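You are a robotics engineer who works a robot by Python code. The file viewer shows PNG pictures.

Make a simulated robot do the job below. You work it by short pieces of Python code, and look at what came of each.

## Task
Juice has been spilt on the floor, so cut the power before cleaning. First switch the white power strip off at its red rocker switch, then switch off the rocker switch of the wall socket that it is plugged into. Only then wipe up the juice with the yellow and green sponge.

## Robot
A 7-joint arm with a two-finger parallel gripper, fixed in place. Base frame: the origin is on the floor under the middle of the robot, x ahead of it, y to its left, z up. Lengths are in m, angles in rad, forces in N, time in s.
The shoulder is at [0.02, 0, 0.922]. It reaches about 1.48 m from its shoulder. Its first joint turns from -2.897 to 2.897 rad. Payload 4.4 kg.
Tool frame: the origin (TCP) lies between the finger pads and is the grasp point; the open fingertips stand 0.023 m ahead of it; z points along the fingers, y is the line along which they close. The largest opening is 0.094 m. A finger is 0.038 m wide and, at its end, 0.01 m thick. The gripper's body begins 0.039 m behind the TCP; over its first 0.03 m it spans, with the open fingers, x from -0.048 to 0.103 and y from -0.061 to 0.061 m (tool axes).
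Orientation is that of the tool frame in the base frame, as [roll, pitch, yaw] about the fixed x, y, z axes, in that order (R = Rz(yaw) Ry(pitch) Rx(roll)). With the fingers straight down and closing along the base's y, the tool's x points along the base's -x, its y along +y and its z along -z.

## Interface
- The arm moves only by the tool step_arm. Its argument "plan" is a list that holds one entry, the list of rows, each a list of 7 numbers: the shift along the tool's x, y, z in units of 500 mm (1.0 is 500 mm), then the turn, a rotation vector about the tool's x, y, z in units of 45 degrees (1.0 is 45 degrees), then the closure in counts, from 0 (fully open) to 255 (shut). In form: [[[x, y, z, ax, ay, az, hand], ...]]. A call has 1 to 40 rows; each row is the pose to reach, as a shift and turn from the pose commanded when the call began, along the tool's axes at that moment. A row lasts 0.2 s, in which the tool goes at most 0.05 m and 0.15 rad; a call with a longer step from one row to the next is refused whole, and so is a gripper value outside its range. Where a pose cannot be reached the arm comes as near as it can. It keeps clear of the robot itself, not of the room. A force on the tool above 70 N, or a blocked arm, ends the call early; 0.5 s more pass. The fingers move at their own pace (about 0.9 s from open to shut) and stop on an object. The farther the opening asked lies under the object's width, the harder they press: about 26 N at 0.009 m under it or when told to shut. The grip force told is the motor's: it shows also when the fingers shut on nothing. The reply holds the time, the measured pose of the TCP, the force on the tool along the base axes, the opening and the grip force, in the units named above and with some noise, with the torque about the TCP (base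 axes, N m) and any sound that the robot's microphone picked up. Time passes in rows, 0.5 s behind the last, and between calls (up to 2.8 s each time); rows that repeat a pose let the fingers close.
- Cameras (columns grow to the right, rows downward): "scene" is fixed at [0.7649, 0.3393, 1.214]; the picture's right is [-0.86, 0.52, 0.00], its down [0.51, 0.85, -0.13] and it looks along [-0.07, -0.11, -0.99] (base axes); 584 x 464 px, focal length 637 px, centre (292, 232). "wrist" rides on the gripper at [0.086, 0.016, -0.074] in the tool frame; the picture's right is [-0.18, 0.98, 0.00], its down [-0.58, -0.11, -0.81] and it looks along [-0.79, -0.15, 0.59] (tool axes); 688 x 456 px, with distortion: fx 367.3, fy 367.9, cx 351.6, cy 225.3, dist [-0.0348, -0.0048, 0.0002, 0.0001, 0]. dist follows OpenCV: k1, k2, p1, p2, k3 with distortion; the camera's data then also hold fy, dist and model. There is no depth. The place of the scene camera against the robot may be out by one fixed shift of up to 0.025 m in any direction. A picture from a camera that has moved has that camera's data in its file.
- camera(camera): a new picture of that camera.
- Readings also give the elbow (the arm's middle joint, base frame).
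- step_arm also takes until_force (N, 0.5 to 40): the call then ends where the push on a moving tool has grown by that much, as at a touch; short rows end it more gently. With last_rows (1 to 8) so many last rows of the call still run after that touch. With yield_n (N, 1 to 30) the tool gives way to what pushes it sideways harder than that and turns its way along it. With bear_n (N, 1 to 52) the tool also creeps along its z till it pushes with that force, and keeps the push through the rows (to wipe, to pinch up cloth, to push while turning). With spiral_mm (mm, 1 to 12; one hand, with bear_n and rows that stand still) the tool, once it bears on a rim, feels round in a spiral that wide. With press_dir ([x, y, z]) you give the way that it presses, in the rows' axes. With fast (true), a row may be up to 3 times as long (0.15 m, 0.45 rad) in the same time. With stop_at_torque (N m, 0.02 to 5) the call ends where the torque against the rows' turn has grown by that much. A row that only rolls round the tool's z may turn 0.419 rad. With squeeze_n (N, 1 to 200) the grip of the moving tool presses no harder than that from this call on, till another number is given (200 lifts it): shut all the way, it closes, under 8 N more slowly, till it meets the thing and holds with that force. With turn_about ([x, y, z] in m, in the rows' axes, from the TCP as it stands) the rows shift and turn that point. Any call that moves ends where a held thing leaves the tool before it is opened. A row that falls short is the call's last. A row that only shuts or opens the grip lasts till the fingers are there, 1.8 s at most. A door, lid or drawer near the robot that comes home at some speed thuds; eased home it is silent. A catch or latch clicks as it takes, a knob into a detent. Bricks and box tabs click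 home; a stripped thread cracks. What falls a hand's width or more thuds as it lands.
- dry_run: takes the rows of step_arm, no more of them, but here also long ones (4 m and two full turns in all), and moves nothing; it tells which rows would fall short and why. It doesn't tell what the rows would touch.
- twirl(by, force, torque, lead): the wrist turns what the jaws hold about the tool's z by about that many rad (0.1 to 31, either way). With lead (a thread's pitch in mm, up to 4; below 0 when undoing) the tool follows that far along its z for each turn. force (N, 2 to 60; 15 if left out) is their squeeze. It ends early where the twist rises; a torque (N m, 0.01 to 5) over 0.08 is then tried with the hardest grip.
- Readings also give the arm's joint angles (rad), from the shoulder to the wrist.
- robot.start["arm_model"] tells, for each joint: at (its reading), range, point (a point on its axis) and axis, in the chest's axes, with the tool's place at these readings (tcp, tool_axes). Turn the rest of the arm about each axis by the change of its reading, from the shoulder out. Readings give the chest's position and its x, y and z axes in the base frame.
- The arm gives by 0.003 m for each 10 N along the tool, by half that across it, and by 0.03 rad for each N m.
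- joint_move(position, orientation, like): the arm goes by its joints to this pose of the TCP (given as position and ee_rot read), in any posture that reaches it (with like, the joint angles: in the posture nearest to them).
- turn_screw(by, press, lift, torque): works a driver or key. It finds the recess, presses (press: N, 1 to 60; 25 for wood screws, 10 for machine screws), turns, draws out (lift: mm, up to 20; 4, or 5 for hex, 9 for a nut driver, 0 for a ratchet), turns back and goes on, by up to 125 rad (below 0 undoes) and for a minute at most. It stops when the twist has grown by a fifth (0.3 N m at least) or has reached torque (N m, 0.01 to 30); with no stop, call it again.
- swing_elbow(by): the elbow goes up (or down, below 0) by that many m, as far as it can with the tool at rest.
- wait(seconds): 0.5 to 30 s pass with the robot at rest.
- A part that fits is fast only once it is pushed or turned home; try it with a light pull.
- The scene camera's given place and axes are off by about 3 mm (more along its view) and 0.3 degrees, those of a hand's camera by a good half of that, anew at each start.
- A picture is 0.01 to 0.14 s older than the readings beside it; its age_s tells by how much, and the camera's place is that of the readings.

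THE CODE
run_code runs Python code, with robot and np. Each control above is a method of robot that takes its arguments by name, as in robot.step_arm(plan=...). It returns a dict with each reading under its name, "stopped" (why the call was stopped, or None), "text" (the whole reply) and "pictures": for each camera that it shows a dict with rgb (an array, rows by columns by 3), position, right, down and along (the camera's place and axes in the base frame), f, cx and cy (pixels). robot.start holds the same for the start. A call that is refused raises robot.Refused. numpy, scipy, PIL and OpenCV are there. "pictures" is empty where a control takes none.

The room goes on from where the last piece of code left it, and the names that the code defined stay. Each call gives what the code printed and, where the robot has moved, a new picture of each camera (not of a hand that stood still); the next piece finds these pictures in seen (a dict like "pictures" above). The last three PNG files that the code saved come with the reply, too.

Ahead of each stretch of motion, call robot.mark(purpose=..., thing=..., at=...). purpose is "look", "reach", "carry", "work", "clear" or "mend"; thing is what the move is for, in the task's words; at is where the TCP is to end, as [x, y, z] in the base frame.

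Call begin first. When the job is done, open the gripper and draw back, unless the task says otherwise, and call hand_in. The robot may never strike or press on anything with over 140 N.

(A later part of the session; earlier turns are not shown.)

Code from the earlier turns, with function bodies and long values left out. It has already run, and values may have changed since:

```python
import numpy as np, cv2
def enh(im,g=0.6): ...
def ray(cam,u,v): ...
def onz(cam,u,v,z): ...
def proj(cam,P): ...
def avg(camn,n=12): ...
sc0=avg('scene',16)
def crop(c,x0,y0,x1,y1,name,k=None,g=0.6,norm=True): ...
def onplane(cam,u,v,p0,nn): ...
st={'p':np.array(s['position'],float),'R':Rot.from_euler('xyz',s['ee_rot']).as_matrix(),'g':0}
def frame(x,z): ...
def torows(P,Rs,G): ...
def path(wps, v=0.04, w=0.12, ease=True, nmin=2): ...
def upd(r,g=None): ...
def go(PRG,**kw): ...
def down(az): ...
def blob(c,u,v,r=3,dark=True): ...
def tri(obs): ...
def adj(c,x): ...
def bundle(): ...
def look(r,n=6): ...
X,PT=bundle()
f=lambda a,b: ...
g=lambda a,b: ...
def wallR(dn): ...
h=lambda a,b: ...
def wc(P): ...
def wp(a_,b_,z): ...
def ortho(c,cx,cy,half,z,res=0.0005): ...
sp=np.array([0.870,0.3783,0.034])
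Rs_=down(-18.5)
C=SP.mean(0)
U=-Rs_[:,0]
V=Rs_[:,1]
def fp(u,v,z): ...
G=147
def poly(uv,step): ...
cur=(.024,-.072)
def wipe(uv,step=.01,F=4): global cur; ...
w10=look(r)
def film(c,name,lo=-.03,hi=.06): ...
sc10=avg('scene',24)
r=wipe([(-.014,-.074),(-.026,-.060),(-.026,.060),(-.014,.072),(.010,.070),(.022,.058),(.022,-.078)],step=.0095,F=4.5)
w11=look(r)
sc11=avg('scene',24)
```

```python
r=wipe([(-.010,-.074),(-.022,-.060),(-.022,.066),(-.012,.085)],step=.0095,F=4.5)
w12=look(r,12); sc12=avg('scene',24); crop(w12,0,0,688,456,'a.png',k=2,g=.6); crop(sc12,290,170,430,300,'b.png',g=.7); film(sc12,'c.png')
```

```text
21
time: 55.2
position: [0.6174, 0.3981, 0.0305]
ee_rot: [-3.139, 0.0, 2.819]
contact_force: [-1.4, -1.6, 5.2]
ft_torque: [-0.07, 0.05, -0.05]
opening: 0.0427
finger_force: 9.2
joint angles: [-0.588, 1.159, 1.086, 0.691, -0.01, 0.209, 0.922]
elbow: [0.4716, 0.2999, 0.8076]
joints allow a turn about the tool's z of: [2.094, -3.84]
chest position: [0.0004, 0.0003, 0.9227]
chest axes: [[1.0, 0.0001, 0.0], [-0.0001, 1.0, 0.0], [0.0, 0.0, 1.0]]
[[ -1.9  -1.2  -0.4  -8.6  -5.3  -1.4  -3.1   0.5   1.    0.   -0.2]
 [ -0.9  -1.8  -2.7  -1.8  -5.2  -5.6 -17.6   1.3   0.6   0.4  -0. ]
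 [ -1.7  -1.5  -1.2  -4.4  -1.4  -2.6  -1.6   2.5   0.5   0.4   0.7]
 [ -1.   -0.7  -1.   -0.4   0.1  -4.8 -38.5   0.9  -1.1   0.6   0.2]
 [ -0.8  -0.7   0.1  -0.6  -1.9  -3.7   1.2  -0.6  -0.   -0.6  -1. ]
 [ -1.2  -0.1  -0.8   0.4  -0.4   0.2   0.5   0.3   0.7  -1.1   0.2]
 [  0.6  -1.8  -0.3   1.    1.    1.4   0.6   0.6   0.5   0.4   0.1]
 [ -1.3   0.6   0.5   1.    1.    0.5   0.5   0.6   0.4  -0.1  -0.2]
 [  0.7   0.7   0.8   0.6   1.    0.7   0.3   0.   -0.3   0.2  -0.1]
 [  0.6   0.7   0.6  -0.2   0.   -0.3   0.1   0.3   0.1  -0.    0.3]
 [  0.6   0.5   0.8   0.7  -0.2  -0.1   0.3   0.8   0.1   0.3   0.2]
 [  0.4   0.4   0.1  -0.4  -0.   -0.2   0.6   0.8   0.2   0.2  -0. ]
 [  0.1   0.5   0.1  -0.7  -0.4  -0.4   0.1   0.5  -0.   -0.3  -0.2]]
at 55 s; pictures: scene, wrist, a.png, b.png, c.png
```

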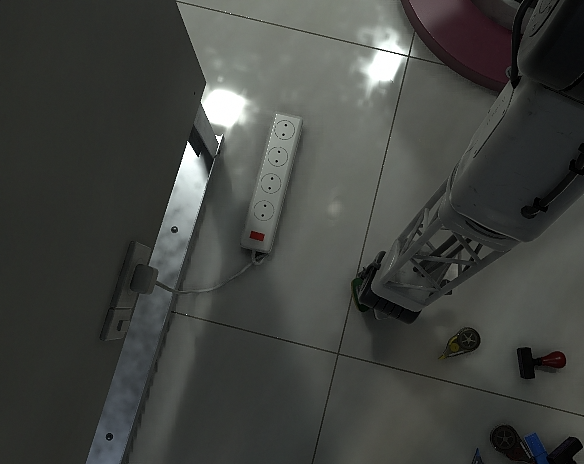

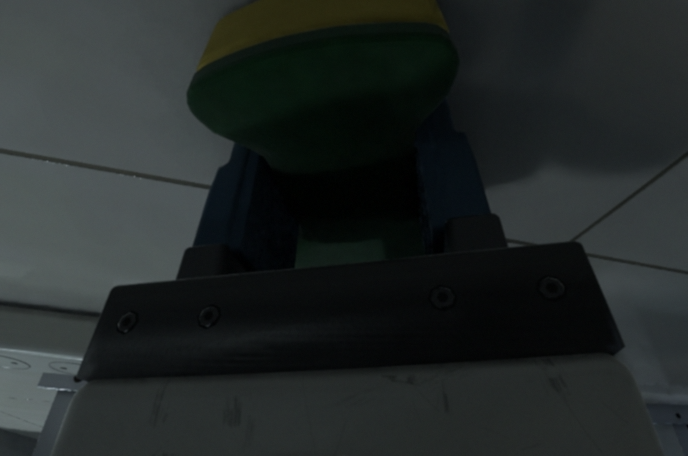

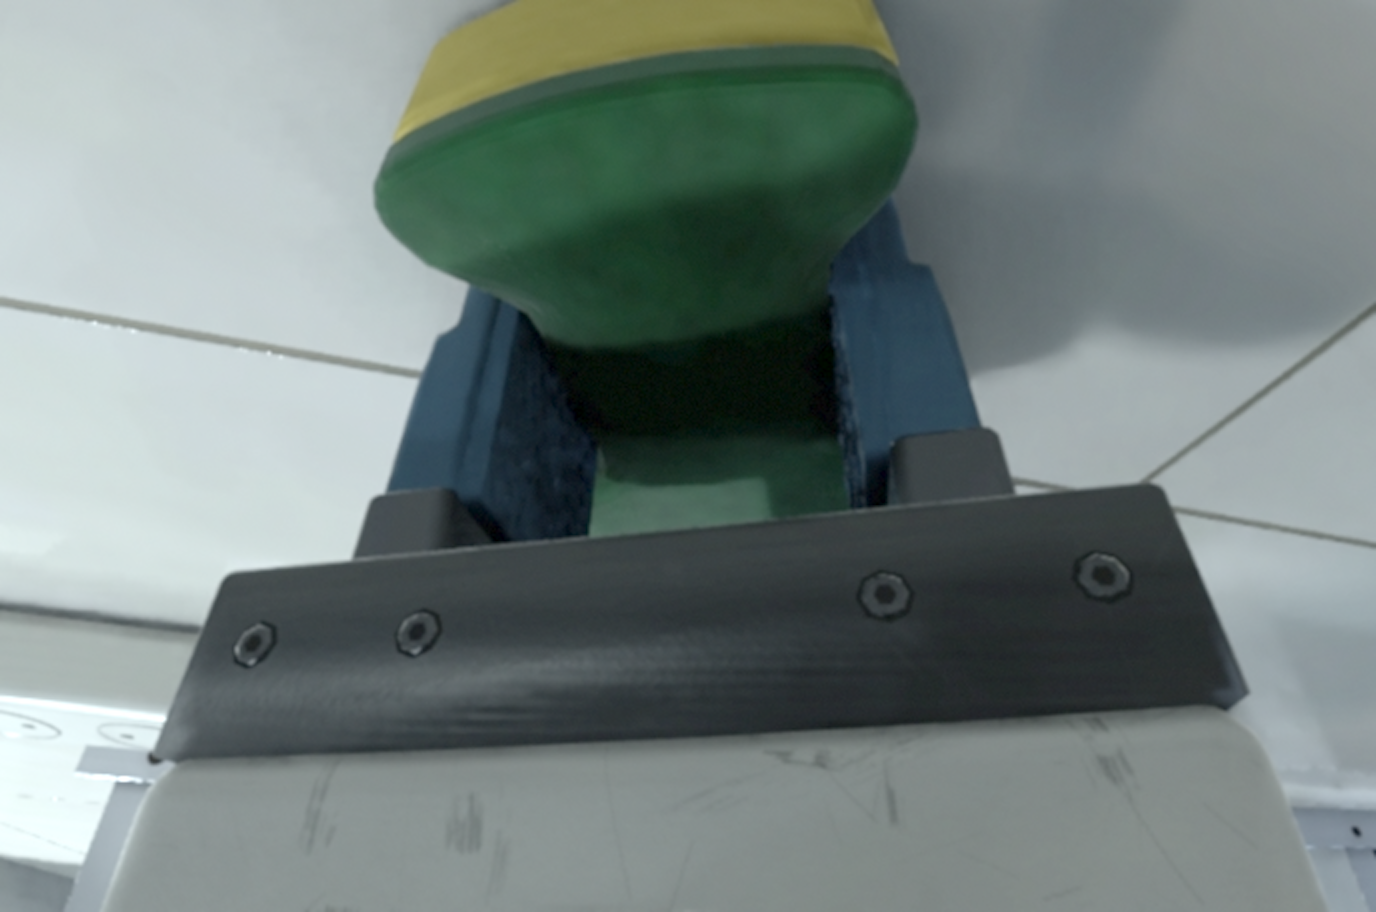

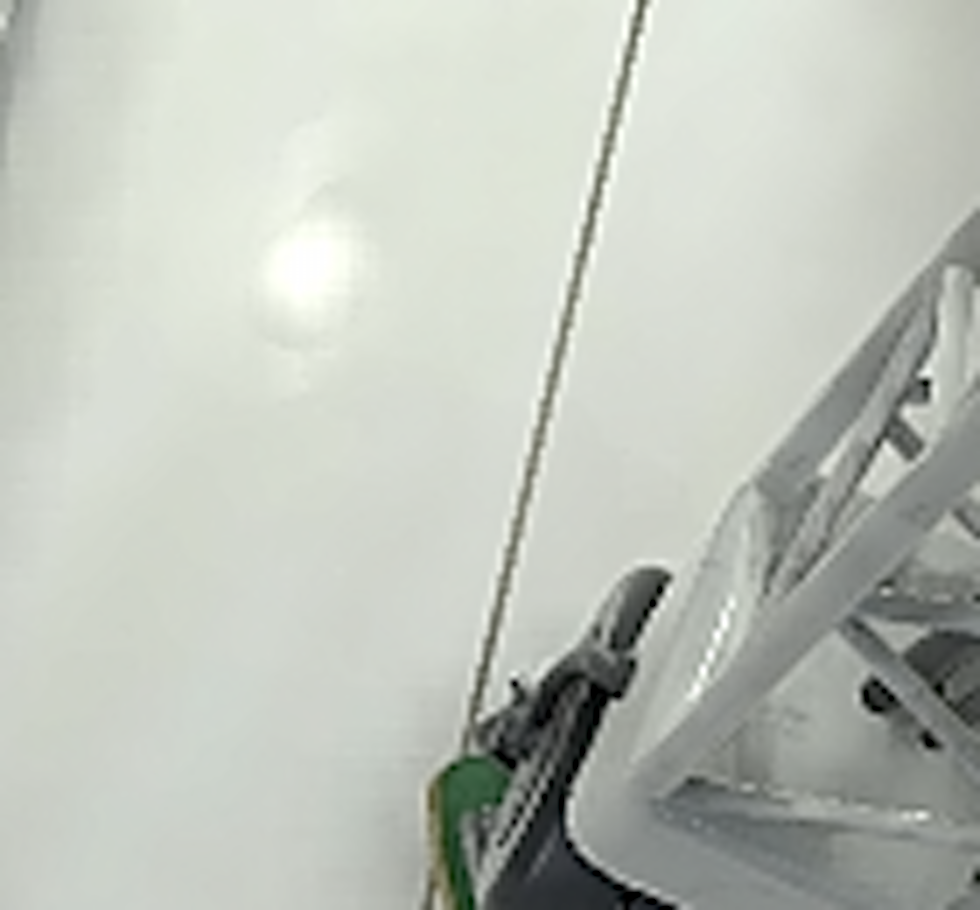

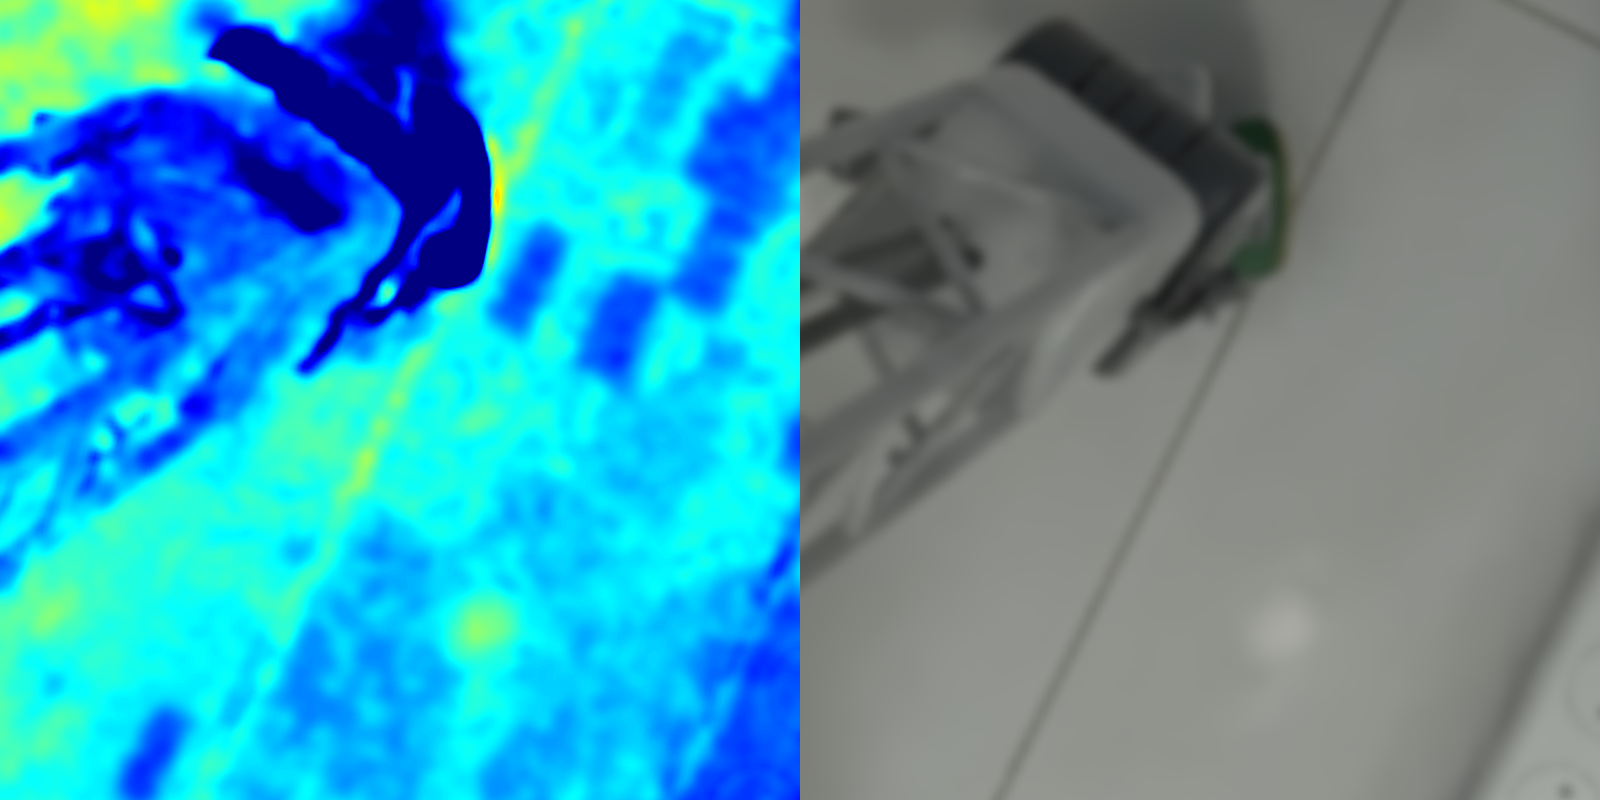

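```python
st['p']=fp(*cur,st['p'][2]-0.0015); st['R']=Rs_
e=np.array([sp[0],sp[1],0.0325]); a0=st['p'].copy()
robot.mark(purpose="carry",thing="yellow and green sponge",at=e.tolist())
pp=path([(a0+[.015,0,.04],Rs_,G),((a0+e)/2+[0,0,.065],Rs_,G),(e+[-.015,0,.035],Rs_,G),(e,Rs_,G)],v=0.03)
r=go(pp)
```

```text
time: 58.4
position: [0.8713, 0.3767, 0.0342]
ee_rot: [3.141, 0.001, 2.82]
contact_force: [-0.9, 0.7, 1.2]
ft_torque: [0.03, 0.01, -0.04]
opening: 0.0427
finger_force: 9.4
joint angles: [-0.417, 1.442, 0.745, 0.443, -0.002, 0.51, 0.738]
elbow: [0.5527, 0.2382, 0.7298]
joints allow a turn about the tool's z of: [2.269, -3.665]
chest position: [0.0004, 0.0003, 0.9227]
chest axes: [[1.0, 0.0, 0.0], [0.0, 1.0, 0.0], [0.0, 0.0, 1.0]]
at 58 s; pictures: scene, wrist
```

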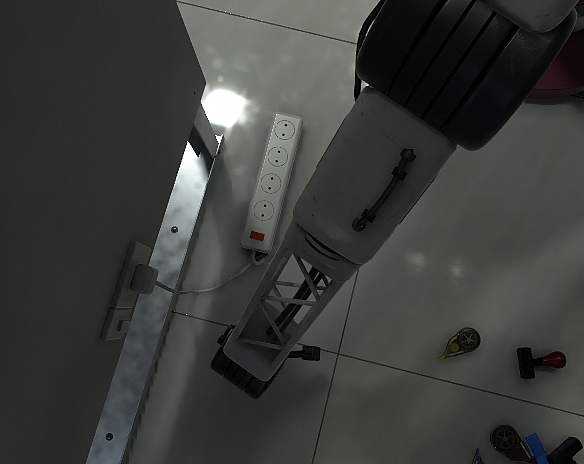

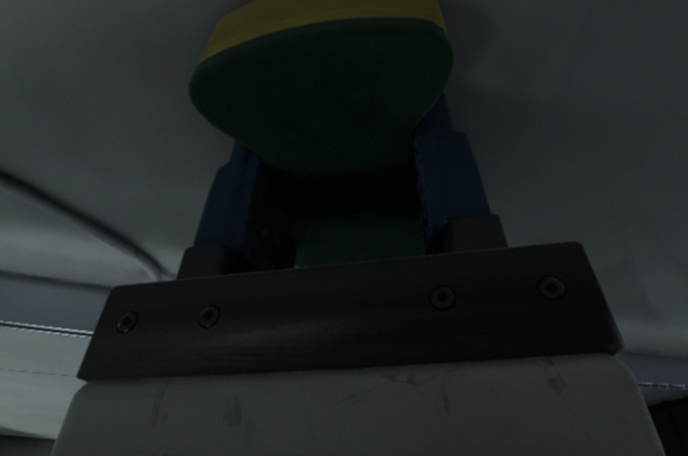

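```python
end=np.array([0.72,0.50,0.28])
robot.mark(purpose="clear",thing="yellow and green sponge",at=end.tolist())
p0=st['p'].copy(); st['g']=0
P,Rr,Gg=path([(p0+[0,0,.04],Rs_,0),(p0+[-.012,.01,.10],Rs_,0),(end,Rs_,0)],v=0.04)
r=go(([p0]+list(P),[Rs_]+list(Rr),[0]+list(Gg)))
sc13=avg('scene',24); crop(sc13,0,0,584,464,'a.png',k=2,g=.6); crop(sc13,95,300,175,370,'b.png',g=.7); film(sc13,'c.png')
o,XX,YY=ortho(adj(sc13,X),.87,.38,.08,.03); m=(o[...,1]>1.6*o[...,0]); m=cv2.morphologyEx(m.astype(np.uint8),cv2.MORPH_OPEN,np.ones((5,5)))>0
print(cv2.minAreaRect((np.stack([XX[m],YY[m]],1)*1000).astype(np.float32)))
```

```text
time: 62.0
position: [0.7182, 0.4998, 0.2804]
ee_rot: [3.141, 0.002, 2.82]
contact_force: [-0.8, -1.0, 0.4]
ft_torque: [0.03, -0.02, 0.0]
opening: 0.0939
finger_force: 0.0
joint angles: [-0.621, 0.82, 1.052, 0.843, -0.003, 0.424, 0.946]
elbow: [0.4709, 0.3229, 1.0049]
joints allow a turn about the tool's z of: [1.92, -3.84]
chest position: [0.0004, 0.0003, 0.9227]
chest axes: [[1.0, 0.0, 0.0], [0.0, 1.0, 0.0], [0.0, 0.0, 1.0]]
[[ 0.5  0.6  0.1 -0.2 -0.1  0.4  0.1  0.3  0.8  0.4 -0.5]
 [ 0.4  0.3  0.3  0.2  0.1 -0.1  0.1  0.2 -0.1  0.2 -0.2]
 [ 0.7  0.1  0.3 -1.2  0.2  0.2  0.2  0.8  0.1  0.1  0.1]
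 [ 1.2  0.7 -0.  -1.1 -0.  -0.5 -0.1  0.1 -1.3  0.1  0.3]
 [ 1.9  1.3  0.4 -1.3 -0.1 -0.3  0.5 -0.9 -0.4 -0.5 -1.1]
 [ 0.9  0.6  0.1  0.1 -1.4 -0.1  0.2  0.   0.2 -1.3 -0.2]
 [ 0.3  0.4 -0.2  0.2  0.1  0.8  0.1  0.1  0.1  0.2 -0.3]
 [ 0.4  0.3 -0.1  0.3 -0.   0.3  0.   0.3  0.6 -0.3 -0.4]
 [ 0.4  0.2 -0.1 -0.1  0.9  0.   0.5 -0.1 -0.3 -0.2 -0.3]
 [ 0.4  0.  -0.  -0.4  0.1 -0.7 -0.3 -0.5 -0.3 -0.2  0.3]
 [ 0.4  0.3 -0.   0.5 -0.4 -0.3  0.   0.4 -0.2 -0.1 -0.2]
 [ 0.2  0.2 -0.1 -0.3 -1.  -0.5  0.3  0.6 -0.2 -0.2 -0.2]
 [-0.2  0.1 -0.2 -0.6 -0.7 -0.6 -0.2  0.1 -0.2 -0.4 -0.5]]
((868.3975830078125, 375.40850830078125), (63.795658111572266, 93.51901245117188), 71.44493103027344)
at 62 s; pictures: scene, wrist, a.png, b.png, c.png
```

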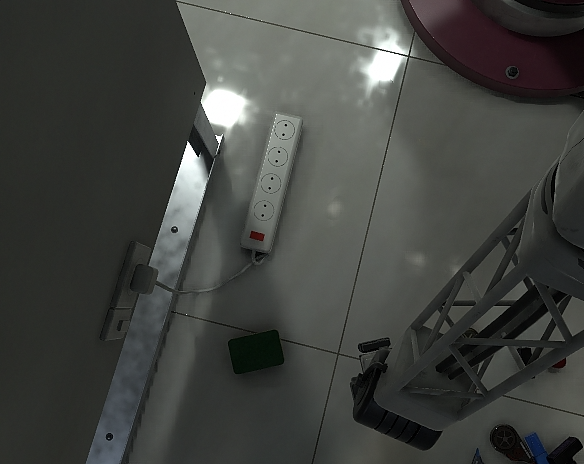

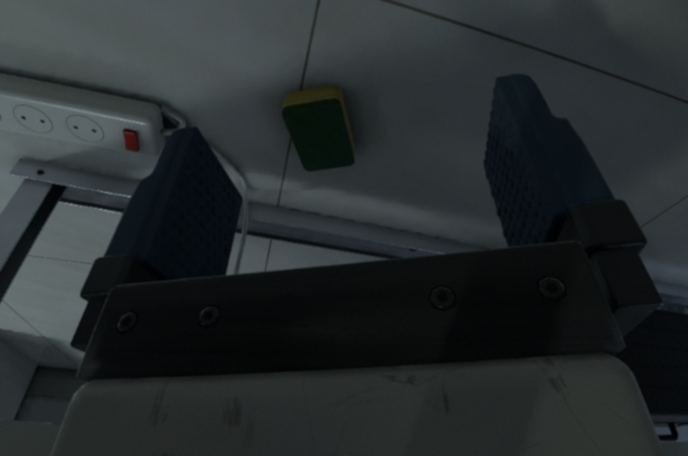

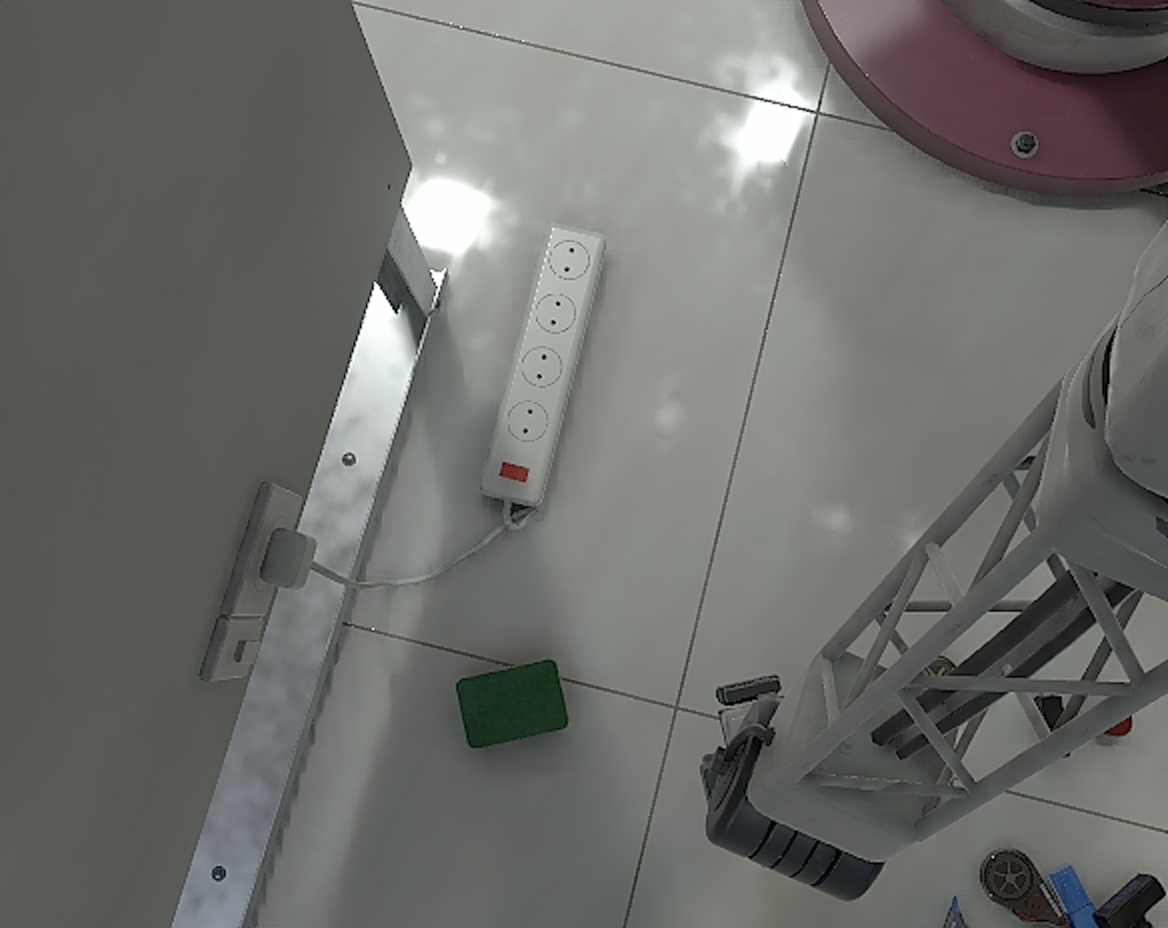

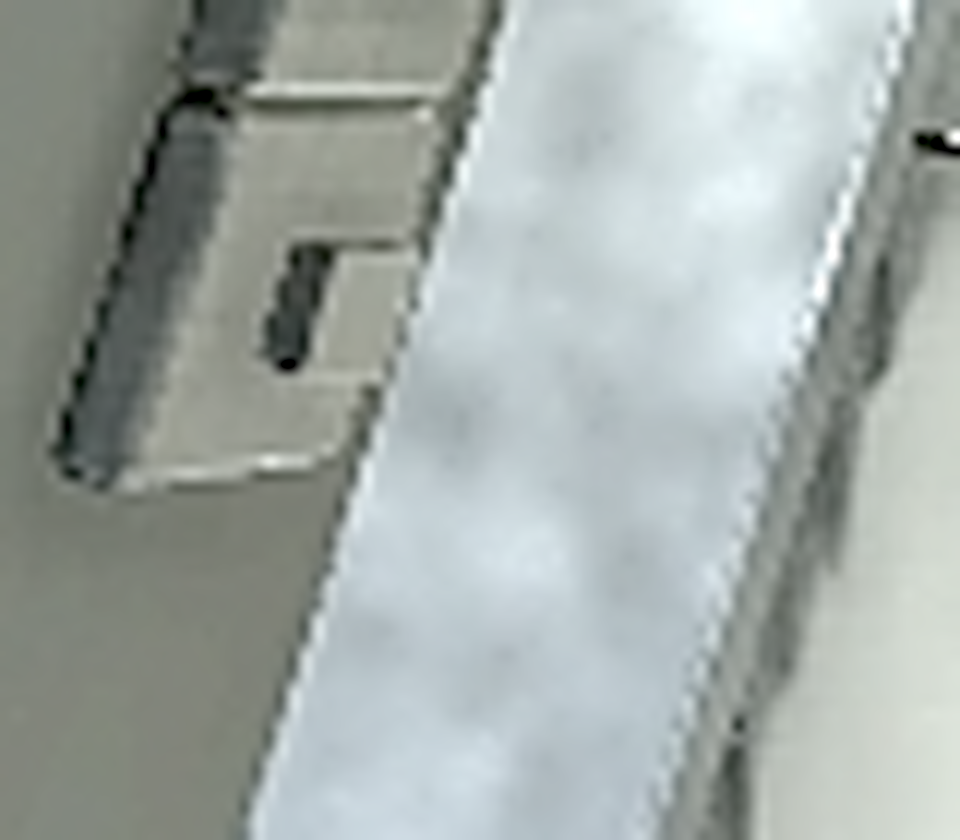

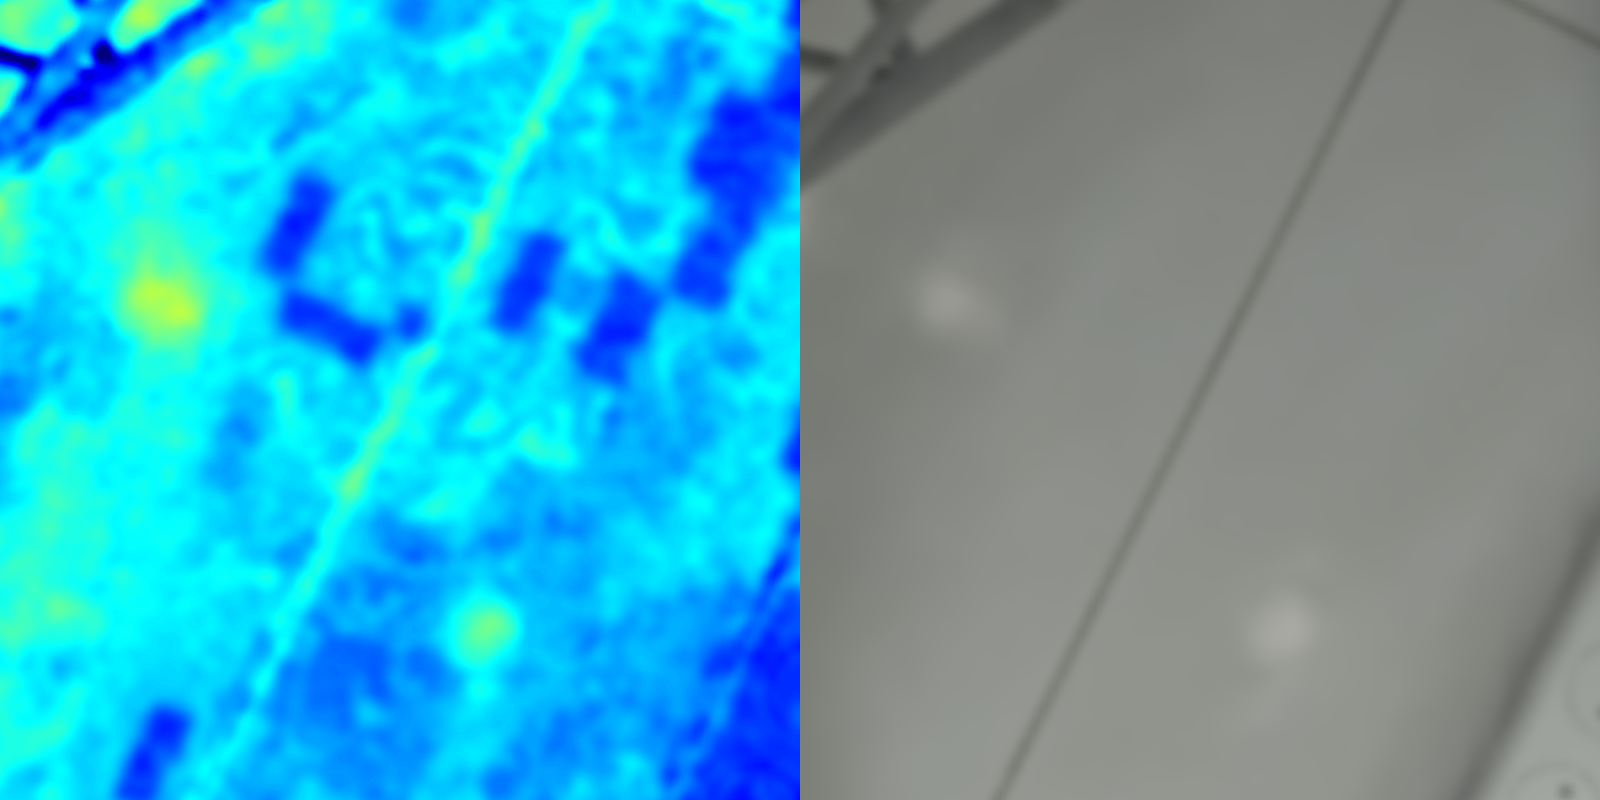

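Request:
hand_in()

```text
Handed in.
```

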